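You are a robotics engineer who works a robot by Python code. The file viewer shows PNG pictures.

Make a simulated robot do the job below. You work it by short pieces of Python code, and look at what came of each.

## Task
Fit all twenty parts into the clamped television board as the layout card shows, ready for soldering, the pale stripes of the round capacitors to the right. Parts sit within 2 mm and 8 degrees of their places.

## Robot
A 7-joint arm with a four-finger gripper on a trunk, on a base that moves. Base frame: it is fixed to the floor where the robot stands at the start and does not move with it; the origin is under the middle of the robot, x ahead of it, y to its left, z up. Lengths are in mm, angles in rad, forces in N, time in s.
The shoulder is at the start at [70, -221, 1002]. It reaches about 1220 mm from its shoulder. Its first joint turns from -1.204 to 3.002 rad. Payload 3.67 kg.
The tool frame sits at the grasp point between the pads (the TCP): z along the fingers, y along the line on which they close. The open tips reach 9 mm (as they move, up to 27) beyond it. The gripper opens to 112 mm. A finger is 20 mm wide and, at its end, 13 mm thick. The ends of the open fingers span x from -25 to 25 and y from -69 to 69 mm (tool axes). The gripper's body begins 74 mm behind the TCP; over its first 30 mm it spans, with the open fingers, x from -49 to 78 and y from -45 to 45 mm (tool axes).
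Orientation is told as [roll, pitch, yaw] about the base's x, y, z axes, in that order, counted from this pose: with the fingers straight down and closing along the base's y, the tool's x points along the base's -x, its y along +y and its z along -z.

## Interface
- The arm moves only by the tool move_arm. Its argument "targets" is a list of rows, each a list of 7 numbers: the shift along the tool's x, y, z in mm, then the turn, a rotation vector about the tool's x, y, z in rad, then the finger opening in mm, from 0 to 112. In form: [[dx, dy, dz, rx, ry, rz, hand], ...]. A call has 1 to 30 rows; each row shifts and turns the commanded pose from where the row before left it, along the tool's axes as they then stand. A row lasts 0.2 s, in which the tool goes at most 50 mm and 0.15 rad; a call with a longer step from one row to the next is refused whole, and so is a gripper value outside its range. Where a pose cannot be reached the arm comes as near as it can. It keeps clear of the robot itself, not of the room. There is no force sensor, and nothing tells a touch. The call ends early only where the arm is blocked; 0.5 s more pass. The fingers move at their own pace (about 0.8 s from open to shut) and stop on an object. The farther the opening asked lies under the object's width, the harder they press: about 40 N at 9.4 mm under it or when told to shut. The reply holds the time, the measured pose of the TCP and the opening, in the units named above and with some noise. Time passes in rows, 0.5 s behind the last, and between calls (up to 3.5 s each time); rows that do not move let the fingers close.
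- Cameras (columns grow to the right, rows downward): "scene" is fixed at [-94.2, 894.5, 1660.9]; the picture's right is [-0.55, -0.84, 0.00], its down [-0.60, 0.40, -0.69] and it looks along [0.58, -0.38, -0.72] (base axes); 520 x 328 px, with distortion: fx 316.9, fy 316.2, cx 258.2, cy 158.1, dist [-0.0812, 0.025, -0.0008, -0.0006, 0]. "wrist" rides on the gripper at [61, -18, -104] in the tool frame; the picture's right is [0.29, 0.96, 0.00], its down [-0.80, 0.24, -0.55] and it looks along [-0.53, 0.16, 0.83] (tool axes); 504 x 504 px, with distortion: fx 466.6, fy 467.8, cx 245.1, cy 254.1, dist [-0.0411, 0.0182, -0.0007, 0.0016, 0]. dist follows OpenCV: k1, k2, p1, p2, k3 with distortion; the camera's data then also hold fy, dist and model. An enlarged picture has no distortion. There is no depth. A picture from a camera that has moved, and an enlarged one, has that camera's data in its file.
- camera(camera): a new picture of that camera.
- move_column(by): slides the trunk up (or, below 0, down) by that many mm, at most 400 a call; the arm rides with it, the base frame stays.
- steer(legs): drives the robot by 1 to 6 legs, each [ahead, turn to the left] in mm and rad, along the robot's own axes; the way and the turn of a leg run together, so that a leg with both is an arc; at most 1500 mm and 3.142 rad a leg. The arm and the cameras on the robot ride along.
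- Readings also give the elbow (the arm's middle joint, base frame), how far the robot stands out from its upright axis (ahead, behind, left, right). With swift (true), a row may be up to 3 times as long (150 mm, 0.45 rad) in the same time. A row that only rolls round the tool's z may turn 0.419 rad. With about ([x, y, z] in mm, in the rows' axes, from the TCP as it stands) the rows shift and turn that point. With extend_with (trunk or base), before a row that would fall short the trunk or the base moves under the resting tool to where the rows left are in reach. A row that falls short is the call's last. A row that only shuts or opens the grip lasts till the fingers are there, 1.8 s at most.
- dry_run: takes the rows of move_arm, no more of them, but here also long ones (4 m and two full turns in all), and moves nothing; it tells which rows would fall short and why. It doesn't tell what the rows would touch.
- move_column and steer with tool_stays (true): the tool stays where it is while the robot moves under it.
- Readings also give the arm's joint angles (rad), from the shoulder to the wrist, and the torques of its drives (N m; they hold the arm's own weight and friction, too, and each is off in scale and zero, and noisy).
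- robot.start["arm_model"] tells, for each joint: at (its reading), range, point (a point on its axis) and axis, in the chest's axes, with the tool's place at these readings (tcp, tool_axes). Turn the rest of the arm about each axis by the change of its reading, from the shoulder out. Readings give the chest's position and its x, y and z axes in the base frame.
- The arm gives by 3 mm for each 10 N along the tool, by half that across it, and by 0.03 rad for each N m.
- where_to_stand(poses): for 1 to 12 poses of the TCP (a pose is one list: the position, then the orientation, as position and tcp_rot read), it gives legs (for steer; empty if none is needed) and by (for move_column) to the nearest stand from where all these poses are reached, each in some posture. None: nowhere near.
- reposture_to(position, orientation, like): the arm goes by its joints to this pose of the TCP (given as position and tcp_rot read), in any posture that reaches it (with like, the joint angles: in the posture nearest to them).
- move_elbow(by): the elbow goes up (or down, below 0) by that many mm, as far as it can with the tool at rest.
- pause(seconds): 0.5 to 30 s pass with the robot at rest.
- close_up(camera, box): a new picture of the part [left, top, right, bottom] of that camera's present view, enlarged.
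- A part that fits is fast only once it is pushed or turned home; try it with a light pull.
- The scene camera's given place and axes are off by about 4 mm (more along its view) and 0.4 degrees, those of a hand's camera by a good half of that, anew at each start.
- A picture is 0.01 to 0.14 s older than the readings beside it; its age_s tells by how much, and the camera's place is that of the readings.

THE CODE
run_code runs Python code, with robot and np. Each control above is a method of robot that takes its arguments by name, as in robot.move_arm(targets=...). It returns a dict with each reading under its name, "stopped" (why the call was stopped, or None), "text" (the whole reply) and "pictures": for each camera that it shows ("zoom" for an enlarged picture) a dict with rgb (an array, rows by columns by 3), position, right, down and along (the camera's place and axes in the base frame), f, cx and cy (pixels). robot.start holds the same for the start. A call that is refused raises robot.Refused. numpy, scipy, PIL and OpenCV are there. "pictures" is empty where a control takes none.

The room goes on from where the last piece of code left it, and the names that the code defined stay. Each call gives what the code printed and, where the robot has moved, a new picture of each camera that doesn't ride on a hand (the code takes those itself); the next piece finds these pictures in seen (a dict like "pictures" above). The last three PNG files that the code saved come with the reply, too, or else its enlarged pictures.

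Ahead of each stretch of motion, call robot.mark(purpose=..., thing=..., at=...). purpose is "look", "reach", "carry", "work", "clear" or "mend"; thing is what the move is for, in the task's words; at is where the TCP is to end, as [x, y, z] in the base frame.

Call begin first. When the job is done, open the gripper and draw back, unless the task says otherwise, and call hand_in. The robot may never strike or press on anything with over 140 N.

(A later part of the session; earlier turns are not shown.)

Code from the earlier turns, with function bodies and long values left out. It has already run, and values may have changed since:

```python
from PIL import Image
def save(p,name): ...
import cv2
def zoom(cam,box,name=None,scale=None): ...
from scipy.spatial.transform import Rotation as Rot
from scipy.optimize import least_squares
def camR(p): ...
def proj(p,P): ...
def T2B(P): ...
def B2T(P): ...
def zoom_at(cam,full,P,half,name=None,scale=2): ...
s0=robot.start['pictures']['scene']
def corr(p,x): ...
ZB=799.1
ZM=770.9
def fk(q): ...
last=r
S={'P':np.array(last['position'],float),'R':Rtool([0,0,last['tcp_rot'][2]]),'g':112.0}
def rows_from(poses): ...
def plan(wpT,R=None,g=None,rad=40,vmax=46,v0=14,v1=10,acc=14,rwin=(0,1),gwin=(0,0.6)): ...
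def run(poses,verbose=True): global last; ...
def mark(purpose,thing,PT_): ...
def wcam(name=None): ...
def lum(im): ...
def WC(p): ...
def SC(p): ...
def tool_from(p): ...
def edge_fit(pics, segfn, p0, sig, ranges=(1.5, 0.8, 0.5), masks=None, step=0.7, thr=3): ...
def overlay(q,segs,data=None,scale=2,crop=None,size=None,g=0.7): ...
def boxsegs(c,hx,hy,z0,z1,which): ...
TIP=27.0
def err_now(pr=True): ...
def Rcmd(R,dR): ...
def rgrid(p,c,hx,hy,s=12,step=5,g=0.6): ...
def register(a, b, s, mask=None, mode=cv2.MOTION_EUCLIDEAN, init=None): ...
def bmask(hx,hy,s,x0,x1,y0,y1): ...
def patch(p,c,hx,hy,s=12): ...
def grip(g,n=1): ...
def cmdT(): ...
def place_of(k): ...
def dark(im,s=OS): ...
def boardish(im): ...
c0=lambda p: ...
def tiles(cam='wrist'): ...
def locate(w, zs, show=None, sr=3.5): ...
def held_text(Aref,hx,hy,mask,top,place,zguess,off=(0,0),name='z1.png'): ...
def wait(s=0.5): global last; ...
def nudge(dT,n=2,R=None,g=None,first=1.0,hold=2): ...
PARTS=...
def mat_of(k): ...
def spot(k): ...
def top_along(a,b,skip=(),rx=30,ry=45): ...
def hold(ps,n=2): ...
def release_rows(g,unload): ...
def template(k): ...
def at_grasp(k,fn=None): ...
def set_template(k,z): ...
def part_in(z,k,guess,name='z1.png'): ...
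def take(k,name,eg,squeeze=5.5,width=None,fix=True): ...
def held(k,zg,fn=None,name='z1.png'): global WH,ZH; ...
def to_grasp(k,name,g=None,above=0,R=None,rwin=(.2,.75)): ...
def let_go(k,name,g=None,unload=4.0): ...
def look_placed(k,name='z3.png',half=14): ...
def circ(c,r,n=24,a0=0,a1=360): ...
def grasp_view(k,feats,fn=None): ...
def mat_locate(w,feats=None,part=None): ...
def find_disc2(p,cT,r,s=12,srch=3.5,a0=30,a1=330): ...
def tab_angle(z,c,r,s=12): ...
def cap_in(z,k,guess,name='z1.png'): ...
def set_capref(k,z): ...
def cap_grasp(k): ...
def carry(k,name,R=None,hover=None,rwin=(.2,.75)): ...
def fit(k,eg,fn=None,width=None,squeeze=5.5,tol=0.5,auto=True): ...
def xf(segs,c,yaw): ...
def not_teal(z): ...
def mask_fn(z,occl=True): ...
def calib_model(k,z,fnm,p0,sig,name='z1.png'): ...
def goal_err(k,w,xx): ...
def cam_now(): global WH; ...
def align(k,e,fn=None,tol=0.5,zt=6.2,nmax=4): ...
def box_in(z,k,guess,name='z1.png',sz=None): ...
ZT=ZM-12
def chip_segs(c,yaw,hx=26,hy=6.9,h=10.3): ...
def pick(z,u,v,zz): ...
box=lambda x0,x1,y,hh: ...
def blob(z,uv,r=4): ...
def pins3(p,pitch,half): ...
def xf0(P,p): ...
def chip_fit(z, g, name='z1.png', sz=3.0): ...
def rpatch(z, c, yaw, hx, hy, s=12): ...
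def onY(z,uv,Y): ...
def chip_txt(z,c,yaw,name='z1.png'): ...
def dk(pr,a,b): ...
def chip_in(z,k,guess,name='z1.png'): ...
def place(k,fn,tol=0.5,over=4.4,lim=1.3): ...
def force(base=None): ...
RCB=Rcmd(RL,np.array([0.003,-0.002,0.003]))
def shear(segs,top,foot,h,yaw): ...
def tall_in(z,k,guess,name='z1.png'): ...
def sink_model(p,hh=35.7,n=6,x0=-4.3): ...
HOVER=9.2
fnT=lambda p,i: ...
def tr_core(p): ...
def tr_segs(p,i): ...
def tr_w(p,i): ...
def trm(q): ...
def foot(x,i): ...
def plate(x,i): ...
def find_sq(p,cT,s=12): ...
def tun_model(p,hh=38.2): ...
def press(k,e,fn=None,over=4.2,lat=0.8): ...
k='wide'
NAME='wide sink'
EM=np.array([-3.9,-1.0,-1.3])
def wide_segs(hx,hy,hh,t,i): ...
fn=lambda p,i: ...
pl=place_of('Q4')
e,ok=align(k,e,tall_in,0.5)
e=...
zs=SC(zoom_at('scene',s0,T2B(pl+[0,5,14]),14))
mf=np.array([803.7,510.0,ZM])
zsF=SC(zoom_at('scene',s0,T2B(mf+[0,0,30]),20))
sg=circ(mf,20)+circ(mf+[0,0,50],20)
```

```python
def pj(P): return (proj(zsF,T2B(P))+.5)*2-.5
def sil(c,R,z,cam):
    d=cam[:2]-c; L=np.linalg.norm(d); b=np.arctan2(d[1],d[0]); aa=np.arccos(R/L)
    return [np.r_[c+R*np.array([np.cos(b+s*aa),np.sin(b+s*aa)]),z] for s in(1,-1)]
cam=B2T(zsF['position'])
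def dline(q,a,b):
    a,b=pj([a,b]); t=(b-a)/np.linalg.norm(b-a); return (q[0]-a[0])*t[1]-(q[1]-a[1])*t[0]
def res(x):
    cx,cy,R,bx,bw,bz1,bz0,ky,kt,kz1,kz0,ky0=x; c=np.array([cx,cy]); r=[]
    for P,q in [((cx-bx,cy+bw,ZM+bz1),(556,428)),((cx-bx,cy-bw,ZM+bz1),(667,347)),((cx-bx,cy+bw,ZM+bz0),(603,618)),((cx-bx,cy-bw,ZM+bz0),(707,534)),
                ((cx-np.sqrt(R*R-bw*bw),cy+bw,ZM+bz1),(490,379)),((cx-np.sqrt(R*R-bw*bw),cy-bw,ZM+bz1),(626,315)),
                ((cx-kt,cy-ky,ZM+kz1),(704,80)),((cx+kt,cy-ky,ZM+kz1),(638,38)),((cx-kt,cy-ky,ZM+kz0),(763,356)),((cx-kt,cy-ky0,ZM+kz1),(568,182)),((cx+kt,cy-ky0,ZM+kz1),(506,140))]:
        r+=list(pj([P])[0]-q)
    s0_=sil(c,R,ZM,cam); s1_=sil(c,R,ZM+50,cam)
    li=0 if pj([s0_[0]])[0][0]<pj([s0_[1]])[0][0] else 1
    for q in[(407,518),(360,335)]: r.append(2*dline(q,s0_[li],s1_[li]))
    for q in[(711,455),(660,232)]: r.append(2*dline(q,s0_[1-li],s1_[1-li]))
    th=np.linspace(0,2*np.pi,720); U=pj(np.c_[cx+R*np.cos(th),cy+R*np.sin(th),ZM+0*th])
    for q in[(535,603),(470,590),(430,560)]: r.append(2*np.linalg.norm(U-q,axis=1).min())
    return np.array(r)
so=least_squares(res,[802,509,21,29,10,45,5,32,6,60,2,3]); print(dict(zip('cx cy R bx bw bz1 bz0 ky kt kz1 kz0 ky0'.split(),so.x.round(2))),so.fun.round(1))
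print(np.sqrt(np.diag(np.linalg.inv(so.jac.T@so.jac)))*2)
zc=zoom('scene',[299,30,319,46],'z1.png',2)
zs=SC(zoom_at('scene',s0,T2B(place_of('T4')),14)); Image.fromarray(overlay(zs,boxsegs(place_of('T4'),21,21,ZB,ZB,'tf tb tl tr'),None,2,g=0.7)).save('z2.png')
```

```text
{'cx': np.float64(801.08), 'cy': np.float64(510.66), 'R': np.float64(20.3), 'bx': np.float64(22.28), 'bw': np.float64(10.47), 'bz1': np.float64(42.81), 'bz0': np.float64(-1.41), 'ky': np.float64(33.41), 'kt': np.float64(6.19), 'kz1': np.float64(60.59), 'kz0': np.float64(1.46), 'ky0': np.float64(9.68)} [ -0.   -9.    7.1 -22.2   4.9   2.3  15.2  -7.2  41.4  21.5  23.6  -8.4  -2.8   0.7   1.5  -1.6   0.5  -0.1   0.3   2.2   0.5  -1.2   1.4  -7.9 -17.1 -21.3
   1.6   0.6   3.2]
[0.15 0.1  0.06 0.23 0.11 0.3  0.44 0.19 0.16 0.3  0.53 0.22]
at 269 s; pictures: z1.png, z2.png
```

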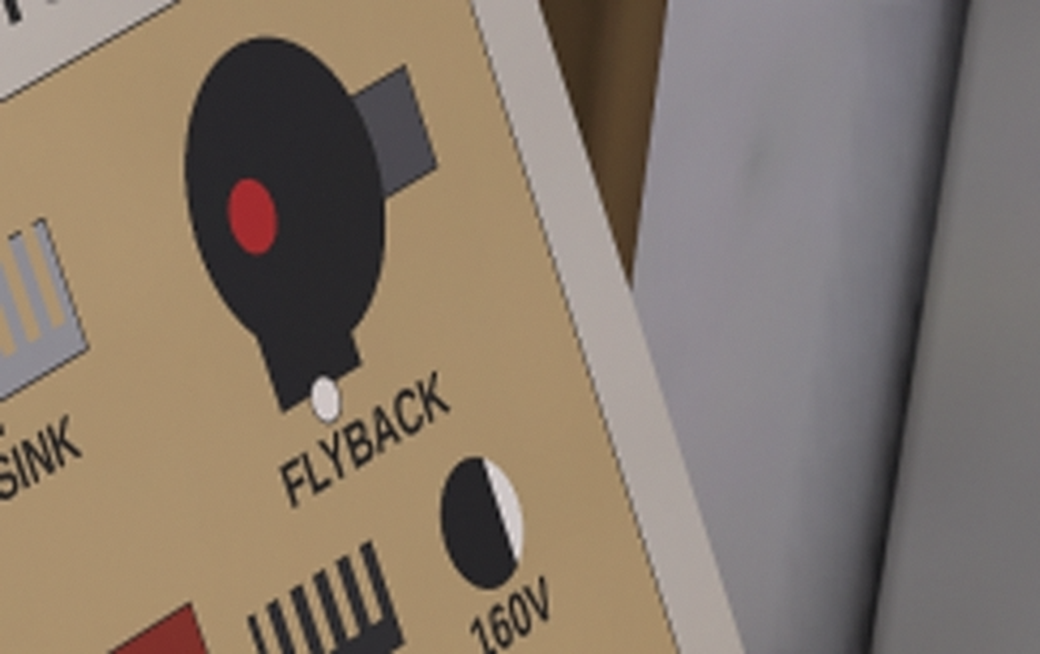

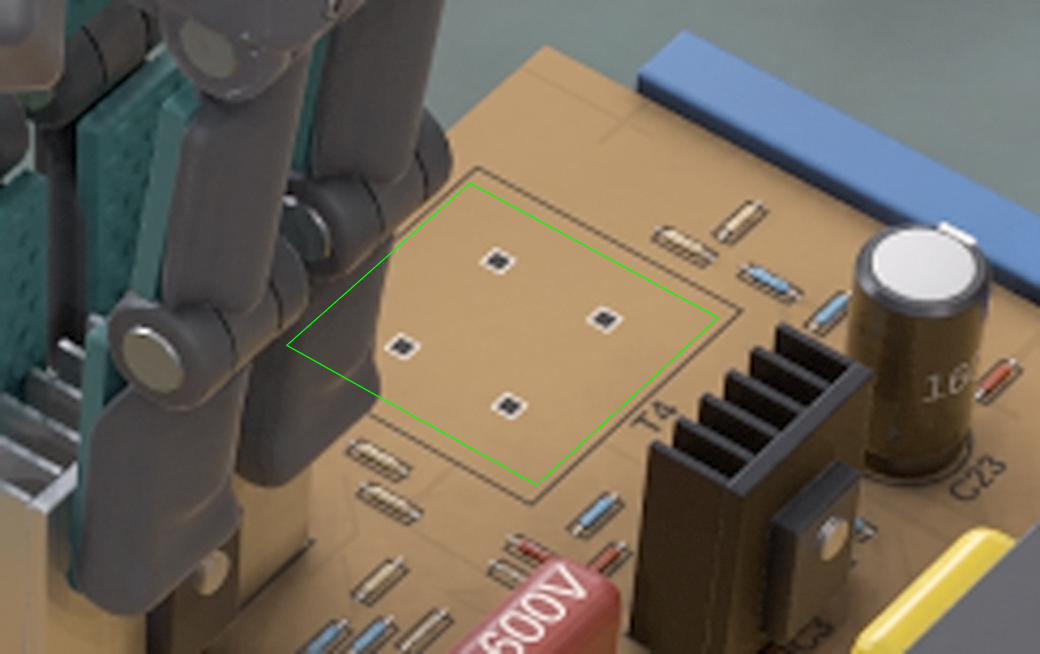

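```python
def res(x):
    cx,cy,R,bx,b0,b1,bz1,bz0,ky,kt,kz1,kz0,ky0=x; c=np.array([cx,cy]); r=[]
    for P,q in [((cx-bx,cy+b1,ZM+bz1),(556,428)),((cx-bx,cy+b0,ZM+bz1),(667,347)),((cx-bx,cy+b1,ZM+bz0),(603,618)),((cx-bx,cy+b0,ZM+bz0),(707,534)),
                ((cx-np.sqrt(R*R-b1*b1),cy+b1,ZM+bz1),(490,379)),((cx-np.sqrt(R*R-b0*b0),cy+b0,ZM+bz1),(626,315)),
                ((cx-kt,cy-ky,ZM+kz1),(704,80)),((cx+kt,cy-ky,ZM+kz1),(638,38)),((cx-kt,cy-ky,ZM+kz0),(763,356)),((cx-kt,cy-ky0,ZM+kz1),(568,182)),((cx+kt,cy-ky0,ZM+kz1),(506,140))]:
        r+=list(pj([P])[0]-q)
    s0_=sil(c,R,ZM,cam); s1_=sil(c,R,ZM+50,cam)
    li=0 if pj([s0_[0]])[0][0]<pj([s0_[1]])[0][0] else 1
    for q in[(407,518),(360,335)]: r.append(2*dline(q,s0_[li],s1_[li]))
    for q in[(711,455),(660,232)]: r.append(2*dline(q,s0_[1-li],s1_[1-li]))
    th=np.linspace(0,2*np.pi,1440); U=pj(np.c_[cx+R*np.cos(th),cy+R*np.sin(th),ZM+0*th])
    for q in[(535,603),(470,590),(430,560)]: r.append(2*np.linalg.norm(U-q,axis=1).min())
    return np.array(r)
so=least_squares(res,[802,509,21,25,-3.7,14.3,45,5,32,6,60,2,3]); print(dict(zip('cx cy R bx b0 b1 bz1 bz0 ky kt kz1 kz0 ky0'.split(),so.x.round(2).tolist())),so.fun.round(1))
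zc=SC(zoom('scene',[150,80,270,175],'z1.png',2))
def ray_z(p,uv,z):
    d=camR(p).T@np.array([(uv[0]-p['cx'])/p['f'],(uv[1]-p['cy'])/p['f'],1.]); o=np.asarray(p['position'],float); return B2T(o+d*(z-o[2])/d[2])
RF=Rot.from_rotvec([0,0,-np.pi/2]).as_matrix()@RCB
sv=dict(S); 
GF=np.array([803.7-15,504,ZM+25+27])
ps=plan([[cmdT()[0],cmdT()[1],905],[GF[0],GF[1],905],GF-EM],RF,64,rad=16,v0=10,v1=4,acc=13,rwin=(.2,.8)); print(len(ps))
print(robot.dry_run(targets=rows_from(ps))['text'][:600]); print(last['joint angles'])
```

```text
{'cx': 800.83, 'cy': 509.96, 'R': 20.84, 'bx': 27.88, 'b0': -3.85, 'b1': 14.93, 'bz1': 48.91, 'bz0': 7.95, 'ky': 32.54, 'kt': 6.19, 'kz1': 60.92, 'kz0': 1.81, 'ky0': 8.82} [ 0.6  1.8 -3.4 -2.6  2.2 -0.1  1.9 -0.9 -0.8 -0.   0.2  1.6 -2.8  0.7  1.5 -1.6  0.5 -0.1  0.3  2.2  0.5 -1.2  4.4 -4.9  1.6 -2.   0.5  0.9  0.3]
20
every row is in reach
[1.988, 0.798, 1.216, 1.988, 1.815, 1.421, -0.553]
at 269 s; pictures: scene, z1.png
```

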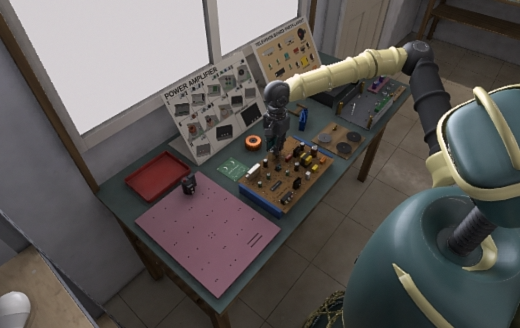

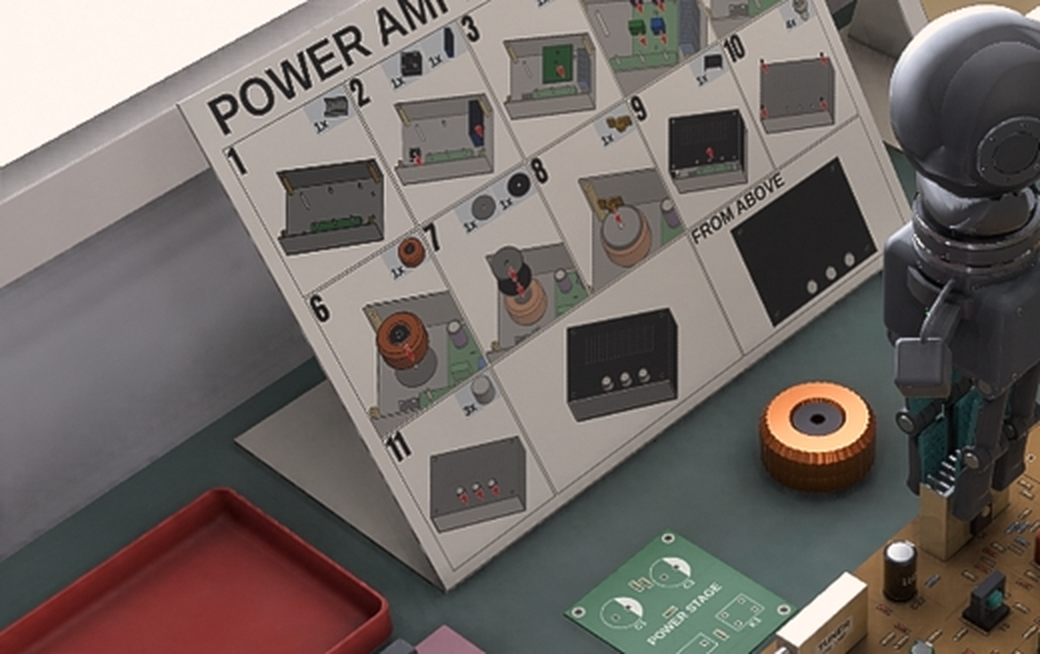

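```python
for uv in [(445,590),(880,272),(385,605)]: print(ray_z(zc,(np.array(uv)+.5)/2-.5,ZT))
for zz in (950,1000,1050): print(ray_z(zc,(np.array((178,103))+.5)/2-.5,zz))
zs=SC(zoom_at('scene',s0,T2B(mf+[-5,0,8]),10)); Image.fromarray(overlay(zs,[],None,2,g=0.45)).save('z2.png')
```

```text
[871.38 400.99 759.29]
[861.47  24.51 759.29]
[888.88 430.45 759.29]
[1115.75  344.54  950.  ]
[1048.93  382.38 1000.  ]
[ 982.12  420.23 1050.  ]
at 269 s; pictures: z2.png
```

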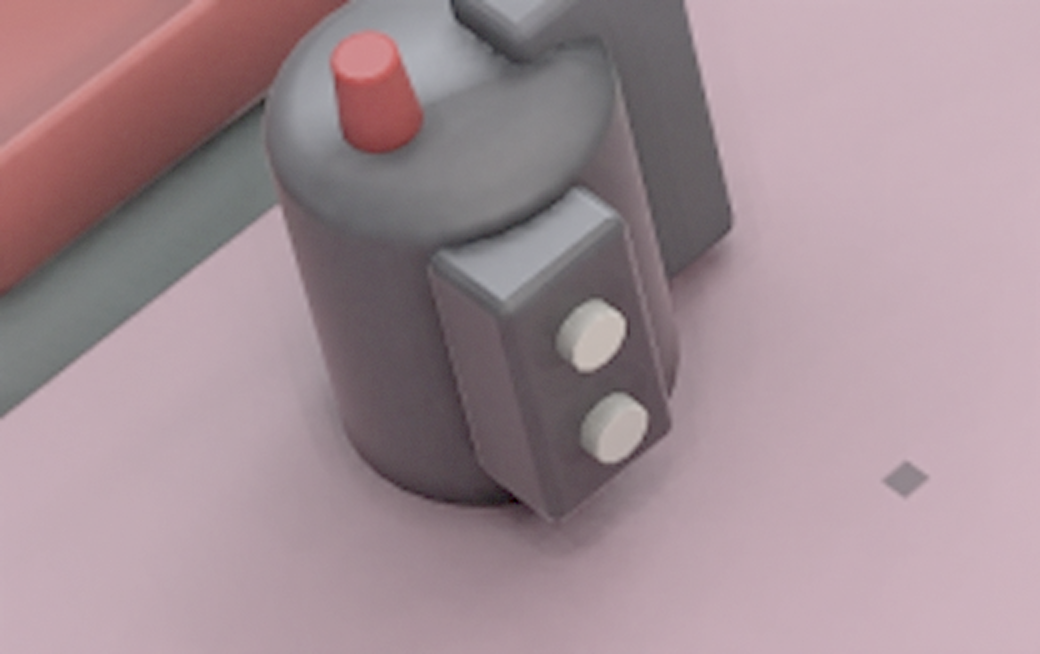

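```python
let_go(k,NAME,g=26,unload=4.9)
k='flyback'; NAME='flyback'; EM=np.array([-4.0,-1.0,-0.9])
cF=np.array([801.8,510.0,ZM]); GF=cF+[-15.2,-5.8,25+TIP]; D=GF-EM; c=cmdT()
mark('reach',NAME,GF)
run(hold(plan([[c[0],c[1],894],[D[0],D[1],894],D],RF,64,rad=16,v0=10,v1=4,acc=13,rwin=(.2,.8),gwin=(.3,.6)),3))
w=wcam('z3.png'); xx=mat_locate(w); wF=w; xxF=xx
zF=corr(WC(zoom_at('wrist',w,T2B(cF+[0,-4,45]),170)),xx)
Image.fromarray(overlay(zF,circ(cF,21)+circ(cF+[0,0,50],21)+boxsegs(cF+[0,-20.7,0],6.5,11.8,ZM,ZM+61,'tf tb tl tr'),None,2,g=0.6)).save('z1.png')
look_placed('wide','z2.png',20)
```

```text
t 274.7 cmd [790.6  505.2  824.19] meas-cmd [-3.98 -1.27 -0.69] rot mrad [ 1.   2.  -1.4] grip 63.5 tq [51.7, 4.32, 15.61, -3.88, 0.13, -0.8, -0.01]
  mat corr ['160Vb', '160Vb', 'sinkB', 'sinkB', 'transformer', 'transformer', 'transformer'] [ 0.74 -0.33 -0.54] [-0.21  0.21  2.27] true-cmd [-4.84 -1.82 -2.01] res [-0.04 -0.    0.01  0.01  0.05  0.02  0.02  0.02  0.04  0.03 -0.01  0.02 -0.08 -0.62]
at 275 s; pictures: scene, z3.png, z1.png, z2.png
```

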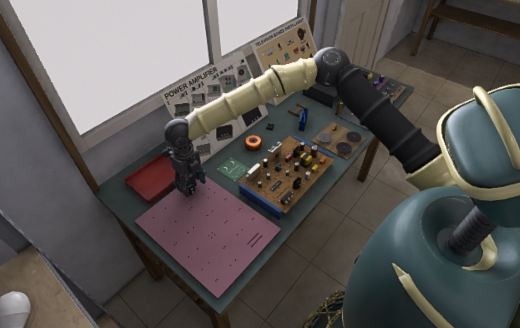

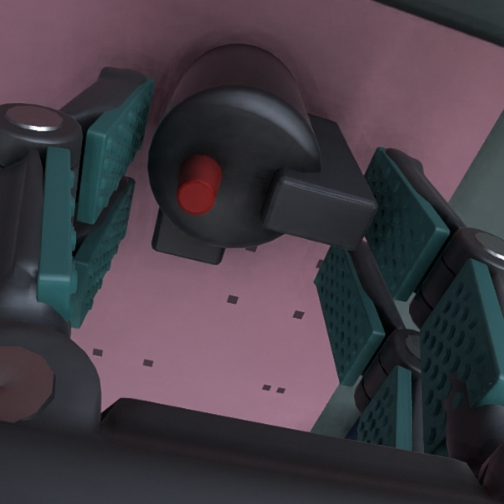

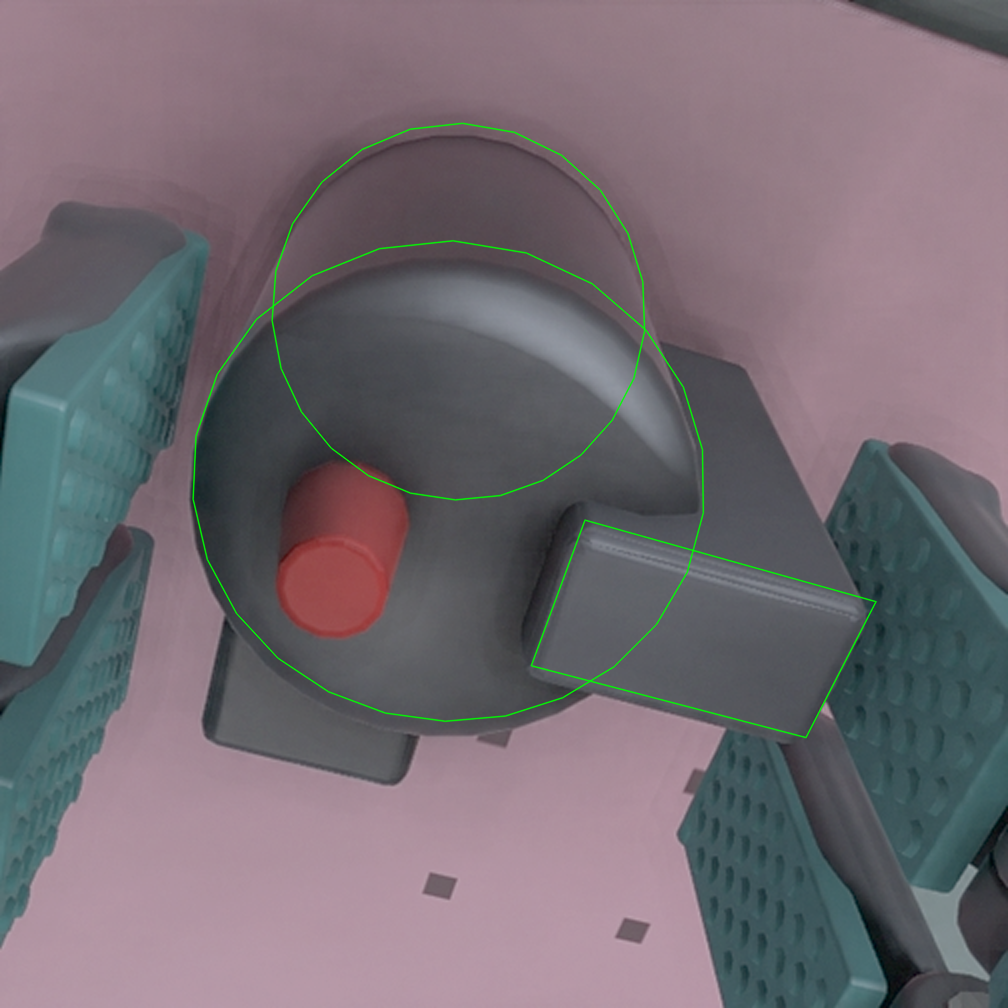

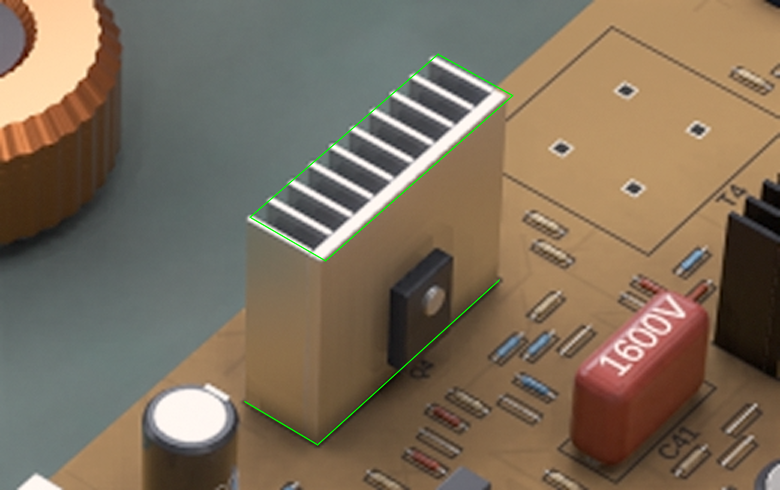

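```python
def arc(c,r,a0,a1,n):
    t=np.radians(np.linspace(a0,a1,n+1)); P=[np.array(c,float)+[r*np.cos(u),r*np.sin(u),0] for u in t]; return list(zip(P[:-1],P[1:]))
def fb0(p,i):
    cx,cy,R,rx,ry,rr,rz,dx,dy,dz=p
    if i==0: return arc([cx,cy,ZM],R,-62,35,12)+arc([rx,ry,ZM+rz],rr,0,360,14)
    return [(a+[dx,dy,dz],b+[dx,dy,dz]) for a,b in arc([cx,cy,ZM],R,95,140,6)+arc([rx,ry,ZM+rz],rr,0,360,14)]
cT=ray_z(zF,(np.array([333,587])+.5)/2-.5,ZM+68); cS=ray_z(zsF,(np.array([433,201])+.5)/2-.5,ZM+68); print(cT,cS)
p,d,e=edge_fit([zF,zsF],fb0,[800.6,510,21,cT[0],cT[1],3.6,68,-.3,0,0],[1,1,.5,1,1,.5,3,.2,.2,.2],ranges=(1,.6,.4),step=.5,thr=1.2); print(p,e); pF=p
Image.fromarray(overlay(zF,fb0(p,0),d[0],2,g=0.6)).save('z1.png'); Image.fromarray(overlay(zsF,fb0(p,1),d[1],2,g=0.6)).save('z2.png')
```

```text
[801.18 517.88 839.29] [800.8  517.8  839.29]
[800.81 510.01  20.86 800.97 517.98   3.92  68.09  -0.26  -0.05   0.03] (0.04107475411084921, 174)
at 275 s; pictures: z1.png, z2.png
```

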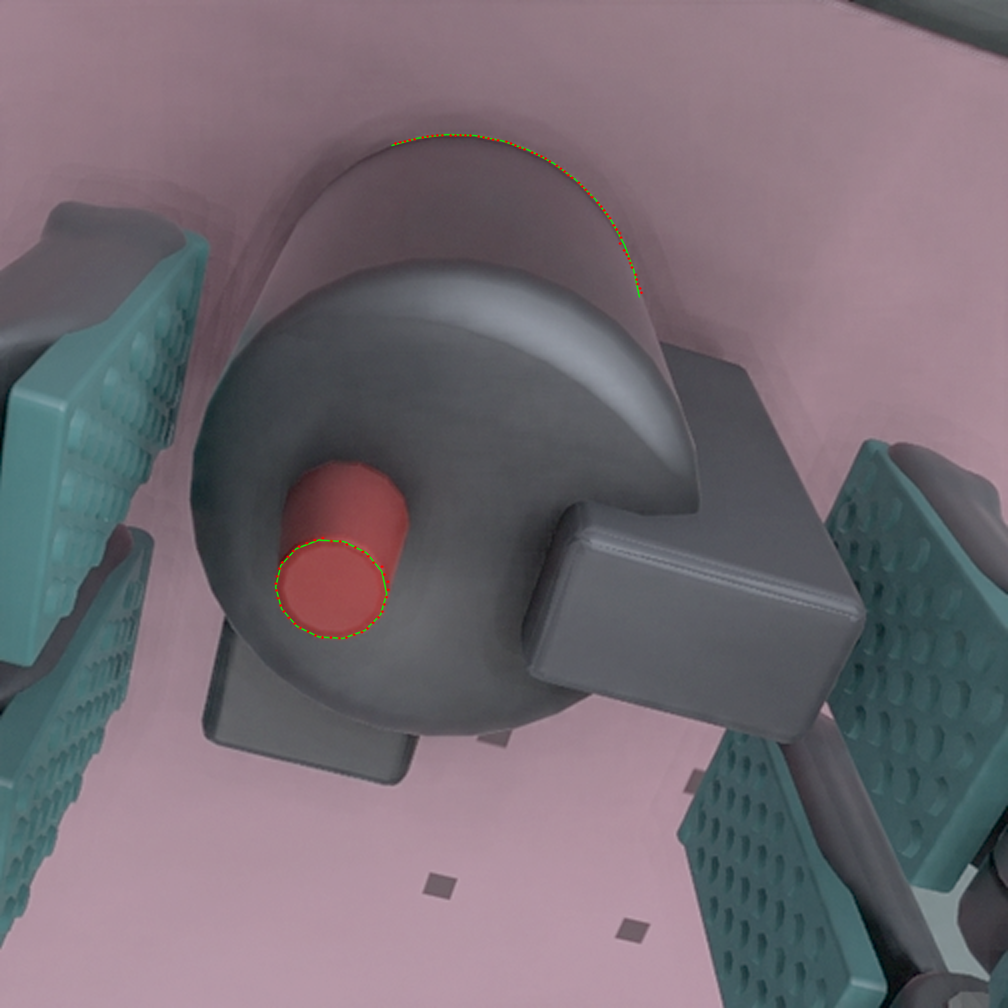

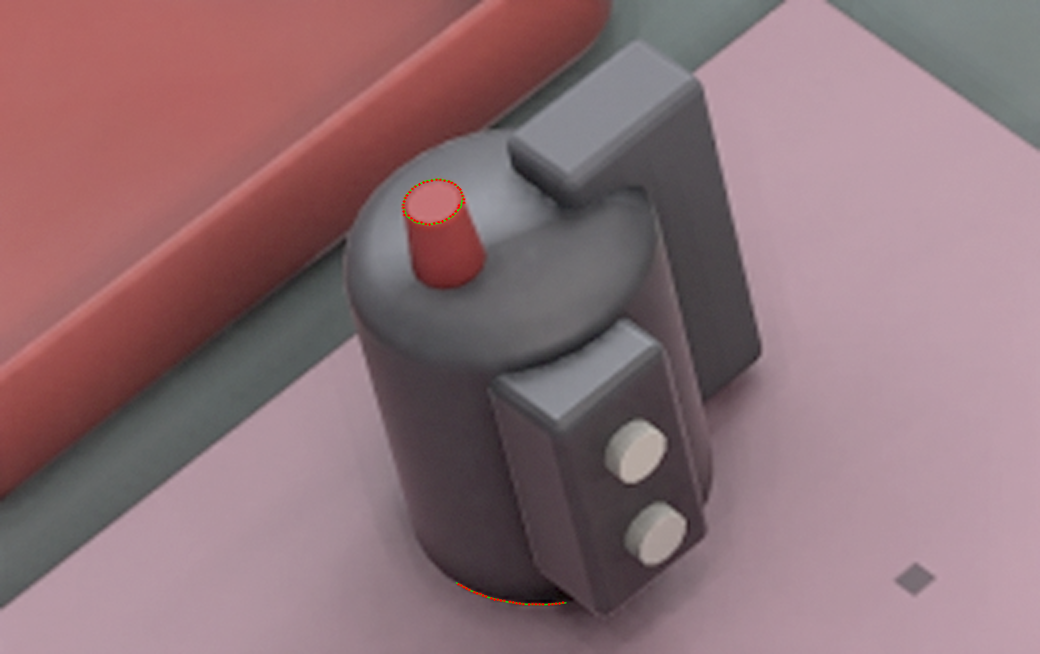

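```python
p=PARTS[k]; p['m']=(800.85,p['m'][1]); p.update(h=68.0,w=46,ly=50,half=170,R=RF); print(mat_of(k))
def fb_model(q):
    kf,kb,ky,bx,b1,R,rx,ry,rr=q
    return arc([0,0,0],R,-60,60,14)+arc([rx,ry,68],rr,0,360,14)+[((-kf,-19,60),(-kf,-26,60)),((kb,-24,2),(kb,-31,2)),((kb,-ky,5),(kb,-ky,35)),((-bx,-1.5,48),(-bx,13,48)),((-26,b1,48),(-18,b1,48))]
calib_model(k,zF,fb_model,[7,6.5,32.7,28,15,20.9,0.1,8,3.9],[1,1,1,1,1,.3,.3,.3,.2],'z2.png')
c,a,q=tall_in(zF,k,mat_of(k),'z2.png'); print(c-mat_of(k),a)
tru=B2T(tool_from(wF)[0]+xxF[:3]); print(tru-mat_of(k))
P=S['P']+T2B([0,0.5,0]); run([(P,S['R'],46.5)])
w=wcam('z3.png'); xx=mat_locate(w); zF2=corr(WC(zoom_at('wrist',w,T2B(cF+[0,-4,45]),170)),xx)
c,a,q=tall_in(zF2,k,mat_of(k),'z1.png'); tru=B2T(tool_from(w)[0]+xx[:3]); print(c-mat_of(k),a,tru-c)
```

```text
[800.85 509.99 771.29]
  model [ 7.13  6.37 32.12 29.24 15.89 20.84  0.1   7.97  3.98] [  0.01 258.  ]
   box dz -0.0 fit [  0.01 259.  ]
  self check [ 0.    0.02 -0.  ] 0.4
   box dz -0.0 fit [  0.01 259.  ]
   top [  0.    -0.   771.29] foot-top [-0.01  0.05] [  0.01 258.  ]
[-0.01  0.05 -0.  ] 0.0007369411191903778
[-15.09  -6.62  50.89]
t 275.3 cmd [790.6  505.7  824.19] meas-cmd [-3.72 -1.95 -0.59] rot mrad [ 1.   2.  -1.4] grip 53.9 tq [52.96, 5.21, 15.93, -4.46, 0.19, -0.62, 0.03]
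  mat corr ['160Vb', '160Vb', 'sinkB', 'sinkB', 'transformer', 'transformer'] [ 0.58 -0.59 -0.54] [ 0.1  -0.06  1.24] true-cmd [-4.7  -2.74 -1.99] res [-0.02 -0.01  0.02 -0.    0.02  0.02 -0.    0.01  0.02 -0.01 -0.05 -0.02]
   box dz 0.0 fit [  0.01 259.  ]
   top [  0.01  -0.92 771.29] foot-top [-0.03  0.03] [  0.01 257.  ]
[-0.02 -0.89  0.  ] -0.0033918367189378447 [-14.93  -6.14  50.9 ]
at 275 s; pictures: scene, z2.png, z3.png, z1.png
```

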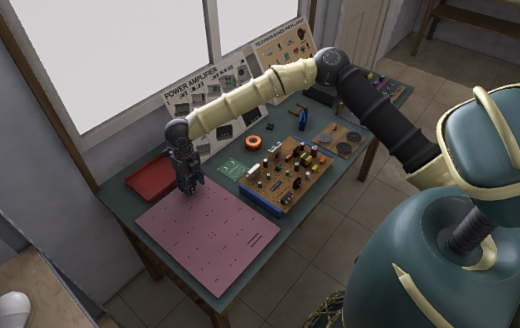

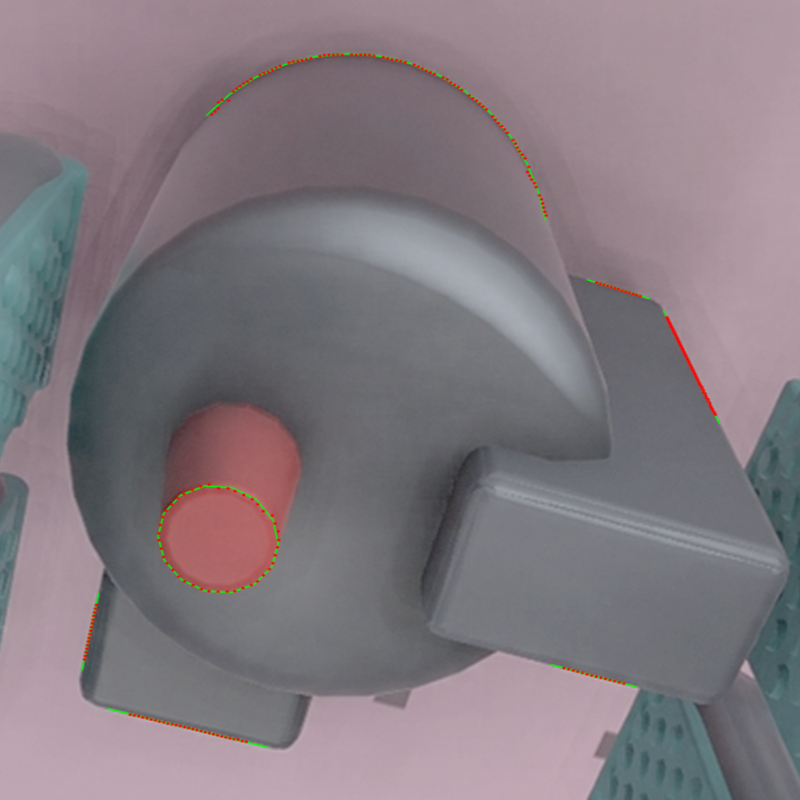

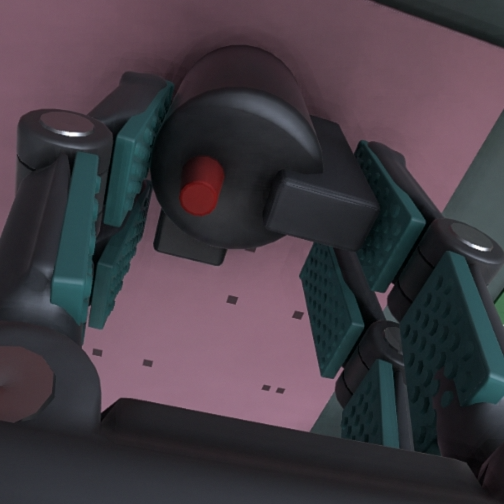

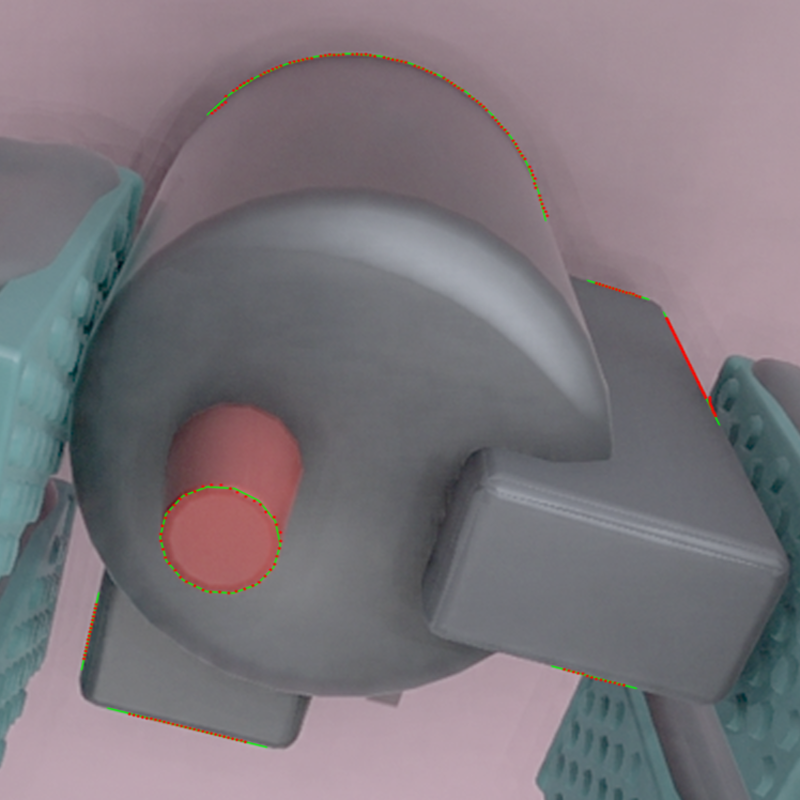

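```python
PARTS[k]['off']=tru-c
zc=zoom('scene',[255,15,325,80],'z1.png',2); print(zc['rgb'].shape)
```

```text
(327, 520, 3)
at 275 s; pictures: z1.png
```

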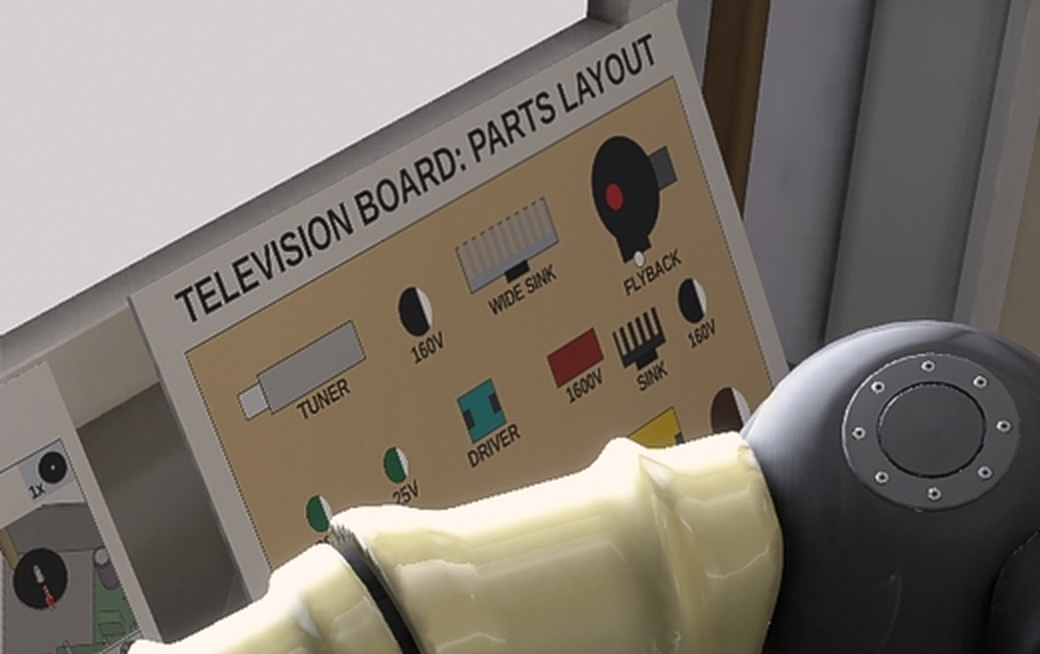

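```python
pts={'C22':(415.5,312),'C23':(692.5,301),'C12':(396,465.5),'T3':(483,411.5),'C41':(575.5,358),'Q4':((456+544+559+472)/4,(247+197+240+294)/4),'TU1':((258+352+366+273)/4,(374+320+358+413)/4)}
A=np.array(list(pts.values()),float); Bp=np.array([place_of(n)[:2] for n in pts])
Hh,_=cv2.findHomography(A,Bp,0); f=lambda u:cv2.perspectiveTransform(np.array(u,float).reshape(-1,1,2),Hh).reshape(-1,2)
print((f(A)-Bp).round(2)); print(f([(615,196),(626,188),(667,146),(678,178)])-place_of('T4')[:2])
```

```text
[[-0.14  0.06]
 [ 0.01 -0.06]
 [ 0.13  0.15]
 [-0.21 -0.37]
 [ 0.08  0.28]
 [ 0.08 -0.03]
 [ 0.06 -0.03]]
[[  0.04   7.52]
 [  0.54  -0.56]
 [  6.67 -33.56]
 [ -6.73 -33.9 ]]
at 275 s; pictures: none, as the robot has not moved
```

```python
EB=np.array([-5.1,-2.0,-1.2])
carry(k,NAME,R=RF,hover=9.5); tq0=np.array(last['joint torques']); e,a=held(k,HOVER,tall_in); save(WH[0],'z3.png')
for dx in(-9,9):
    for dy in(-11,11):
        c=mat_of(k)+[dx,dy,0]; zz=SC(zoom_at('scene',s0,T2B(c),12)); q=find_sq(zz,c); print(c,None if q is None else q-c)
zs=SC(zoom_at('scene',s0,T2B(place_of('T4')+[0,0,25]),22,'z2.png'))
```

```text
t 279.4 cmd [638.34 121.81 861.27] meas-cmd [-3.1  -2.07 -1.37] rot mrad [ 1.   2.  -1.4] grip 53.9 tq [38.43, -11.04, 17.23, -2.04, 0.02, -0.79, 0.1]
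  located n 18 med 0.015 corr [ 0.68 -0.08 -0.1 ] [ 0.1 -3.   0.9] sd [0.26 0.35 0.42] [1.7 1.7 0.9]
   box dz 0.01 fit [  0.05 259.  ]
   top [ -0.22   0.14 808.65] foot-top [0.02 0.01] [  0.05 257.  ]
  part-place [-0.2   0.15  8.98] yaw mrad -3.5 q 0.047 | in hand [-0.41 -0.02  0.06] true-cmd [-5.51 -1.72 -1.66] tilt [ 1.  -0.1 -1.9]
[791.85 498.99 771.29] [-0.59  0.07  0.  ]
[791.85 520.99 771.29] [-0.59  0.    0.  ]
[809.85 498.99 771.29] [-0.47  0.06  0.  ]
[809.85 520.99 771.29] [-0.46 -0.02  0.  ]
at 279 s; pictures: scene, z1.png, z3.png, z2.png
```

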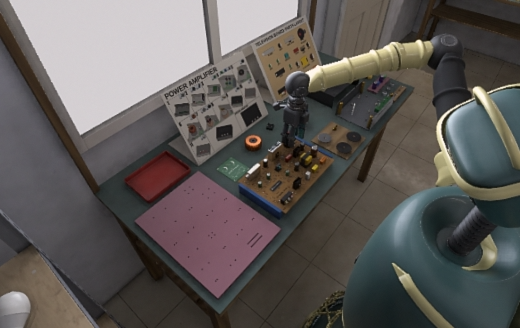

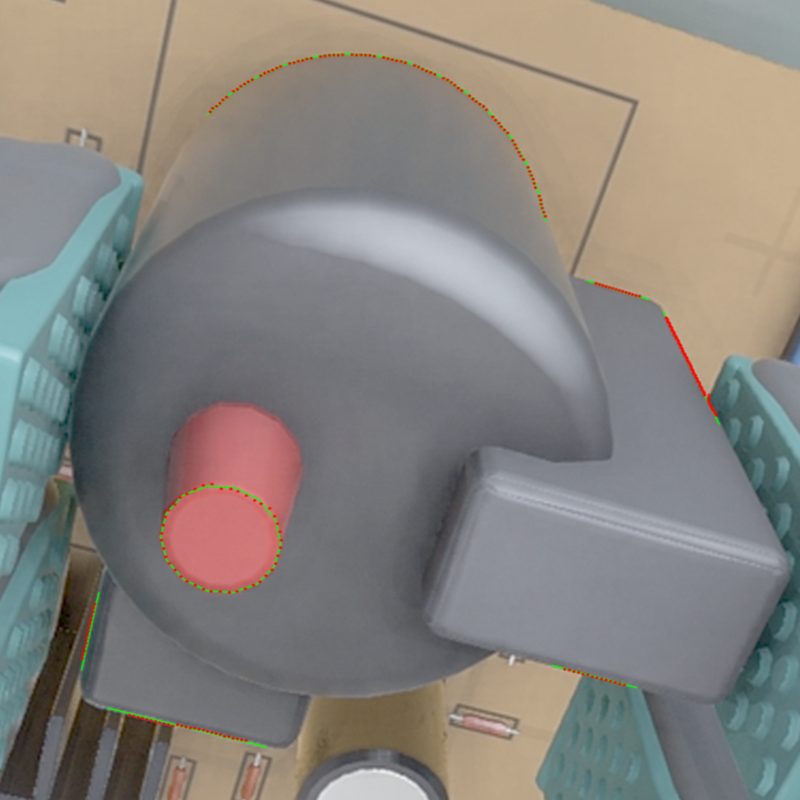

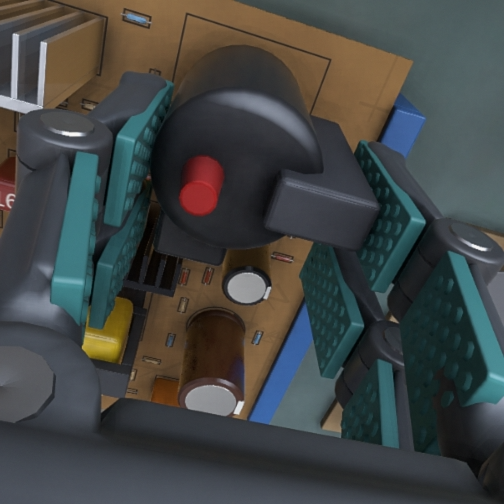

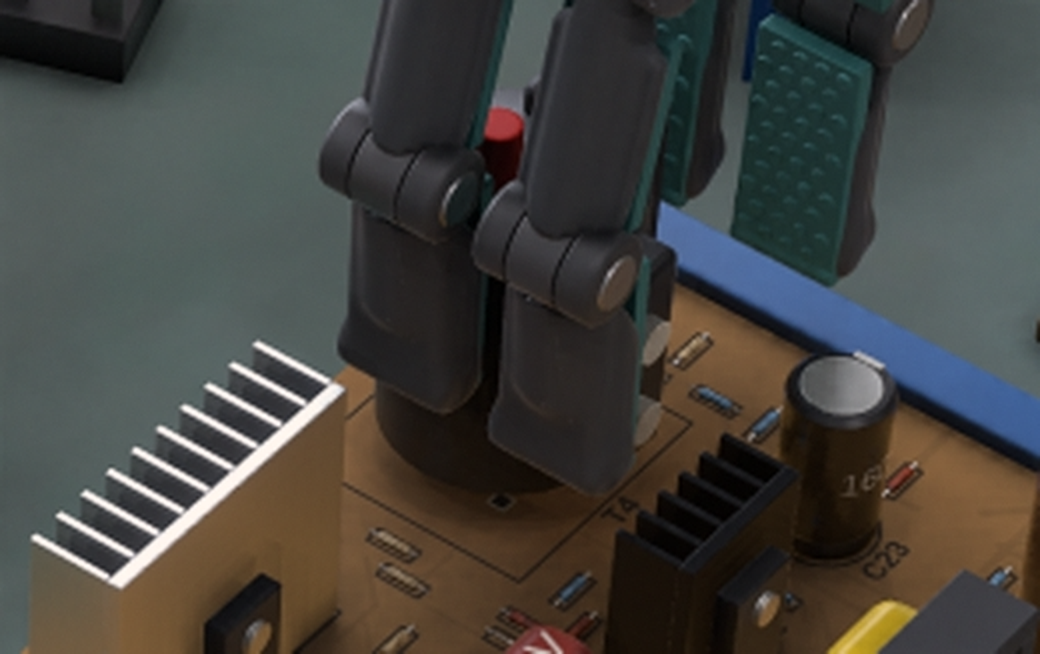

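```python
pl=place_of('T4'); zs=SC(zoom_at('scene',s0,T2B(pl+[0,0,35]),16))
fn=lambda x,i:arc(pl+[x[0],x[1],e[2]],20.9,45,150,12)+arc(pl+[x[0]+.1,x[1]+8,e[2]+68.05],3.95,-110,150,10)
x,dat,ee=edge_fit([zs],fn,[e[0],e[1]],[1,1],ranges=(1,.6,.4),step=.5,thr=1.0); print(x,ee)
sg=fn(x,0)
for dx in(-9,9):
    for dy in(-11,11): sg+=boxsegs(pl+[dx,dy,0],1.2,1.2,ZB,ZB,'tf tb tl tr')
Image.fromarray(overlay(zs,sg,dat[0],2,g=0.5)).save('z2.png')
```

```text
[-1.07  0.95] (0.04490158977579488, 102)
at 279 s; pictures: z2.png
```

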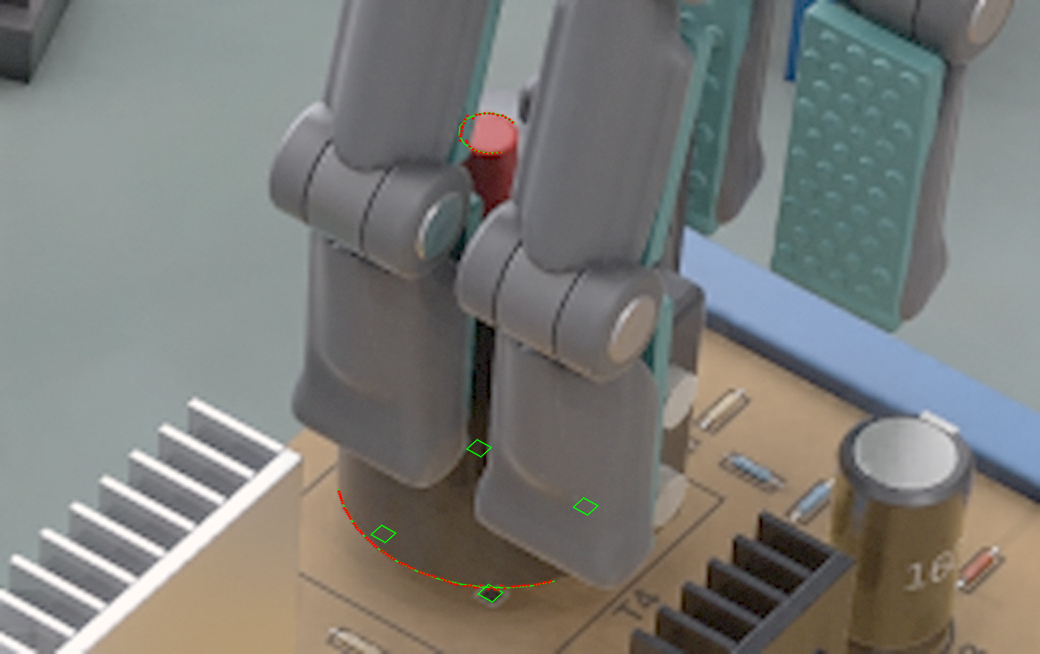

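```python
w,xx=WH
def outl(x,i):
    x0,x1,y0,y1=x[:4]
    return xf([((x1,y0+1,0),(x1,y0+12,0)),((x1,y1-1,0),(x1,y1-12,0)),((x1-1,y0,0),(x1-14,y0,0)),((x1-1,y1,0),(x1-14,y1,0))],pl,0)
def line_c(p,c,axis,L=4):
    im=lum(patch(p,c,2.0 if axis==0 else L,L if axis==0 else 2.0,12)); pr=im.mean(1-axis); pr=np.percentile(pr,70)-pr; pr[pr<pr.max()*.4]=0
    return 2.0-((np.arange(len(pr))+.5)*pr).sum()/pr.sum()/12
zO=corr(WC(zoom_at('wrist',w,T2B(pl+[18,0,0]),110)),xx)
print('wrist rear',[round(23+line_c(zO,pl+[23,y,0],0),2) for y in(-18,18)],'left',[round(23.5+line_c(zO,pl+[x,23.5,0],1),2) for x in(17,8)],'right',[round(-23.5+line_c(zO,pl+[x,-23.5,0],1),2) for x in(17,10)])
zo=SC(zoom_at('scene',s0,T2B(pl),14))
print('scene front',[round(-23+line_c(zo,pl+[-23,y,0],0),2) for y in(-18,18)],'left',[round(23.5+line_c(zo,pl+[x,23.5,0],1),2) for x in(17,8,-17)],'right',[round(-23.5+line_c(zo,pl+[x,-23.5,0],1,2),2) for x in(-19,)])
Image.fromarray(overlay(zO,boxsegs(pl,23,23.5,ZB,ZB,'tf tb tl tr'),None,2,g=0.6)).save('z2.png')
```

```text
wrist rear [np.float64(22.34), np.float64(22.37)] left [np.float64(24.27), np.float64(24.27)] right [np.float64(-24.52), np.float64(-24.52)]
scene front [np.float64(-22.71), np.float64(-22.67)] left [np.float64(24.7), np.float64(24.54), np.float64(24.5)] right [np.float64(-24.24)]
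at 279 s; pictures: z2.png
```

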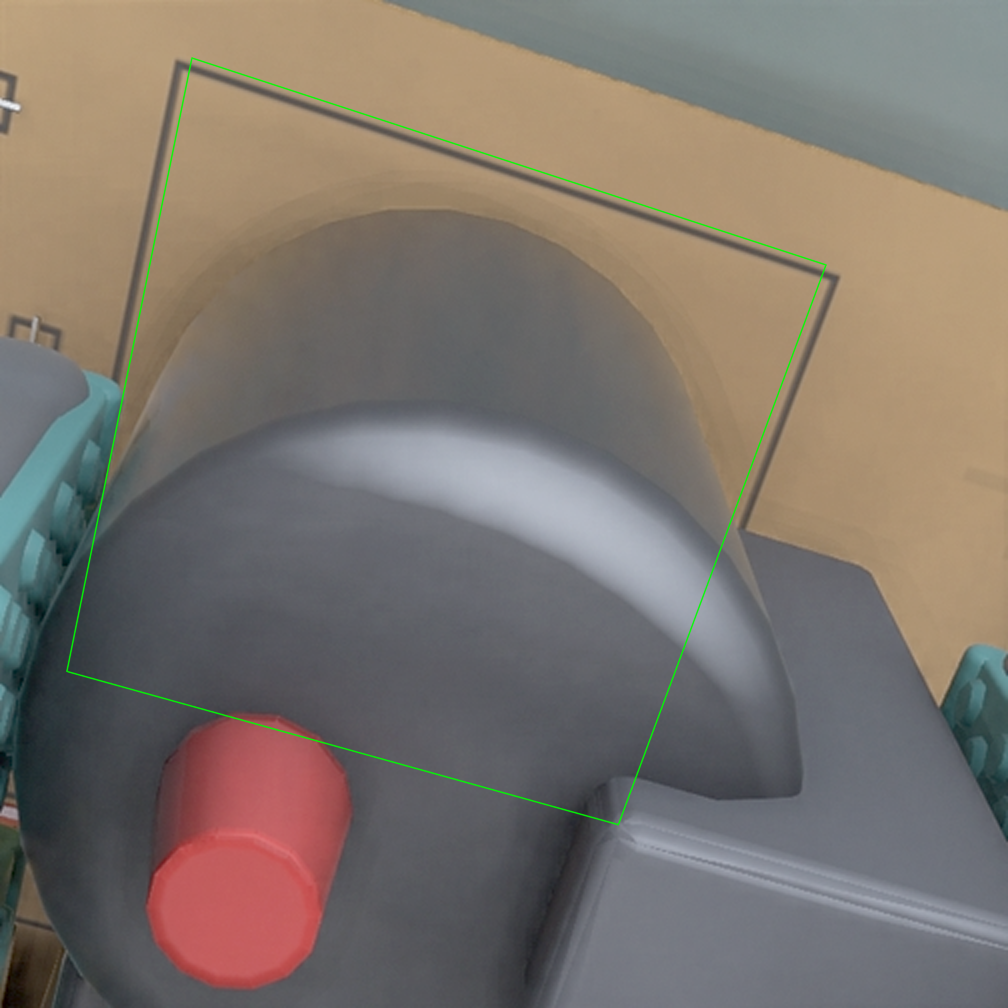

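```python
e=np.array([-0.3,0.3,8.7]); e,a=press(k,e,tall_in,over=5.2,lat=0.8); print(force(tq0))
zs=SC(zoom_at('scene',s0,T2B(pl+[0,0,30]),16))
fn=lambda x,i:arc(pl+[x[0],x[1],0],20.9,45,130,12)+arc(pl+[x[0]+.1,x[1]+8,68.05],3.95,-110,150,10)
x,dat,ee=edge_fit([zs],fn,[0,0],[1,1],ranges=(1,.6,.4),step=.5,thr=1.0); print(x,ee)
Image.fromarray(overlay(zs,fn([0,0],0),dat[0],2,g=0.5)).save('z2.png')
```

```text
t 281.1 cmd [638.58 121.57 847.37] meas-cmd [-3.9  -1.98  4.23] rot mrad [ 5.  -5.   0.7] grip 53.9 tq [31.83, -11.14, 12.26, -0.86, 0.0, -0.43, 0.17]
  located n 21 med 0.015 corr [ 0.71 -1.13  0.67] [ 1.  -3.1  1.1] sd [0.19 0.29 0.36] [1.5 1.4 0.8]
   box dz 0.0 fit [  0.05 259.  ]
   top [ -0.05  -0.29 801.2 ] foot-top [0.39 0.28] [  0.04 257.  ]
  part-place [0.37 0.02 1.53] yaw mrad -1.0 q 0.045 | in hand [-0.88 -0.39 -0.4 ] true-cmd [-5.65 -1.99  4.34] tilt [ 4.2 -7.3  0.4]
[ 0.63  0.86 10.55]
[-0.15 -0.43] (0.04461665026870542, 90)
at 281 s; pictures: scene, z1.png, z2.png
```

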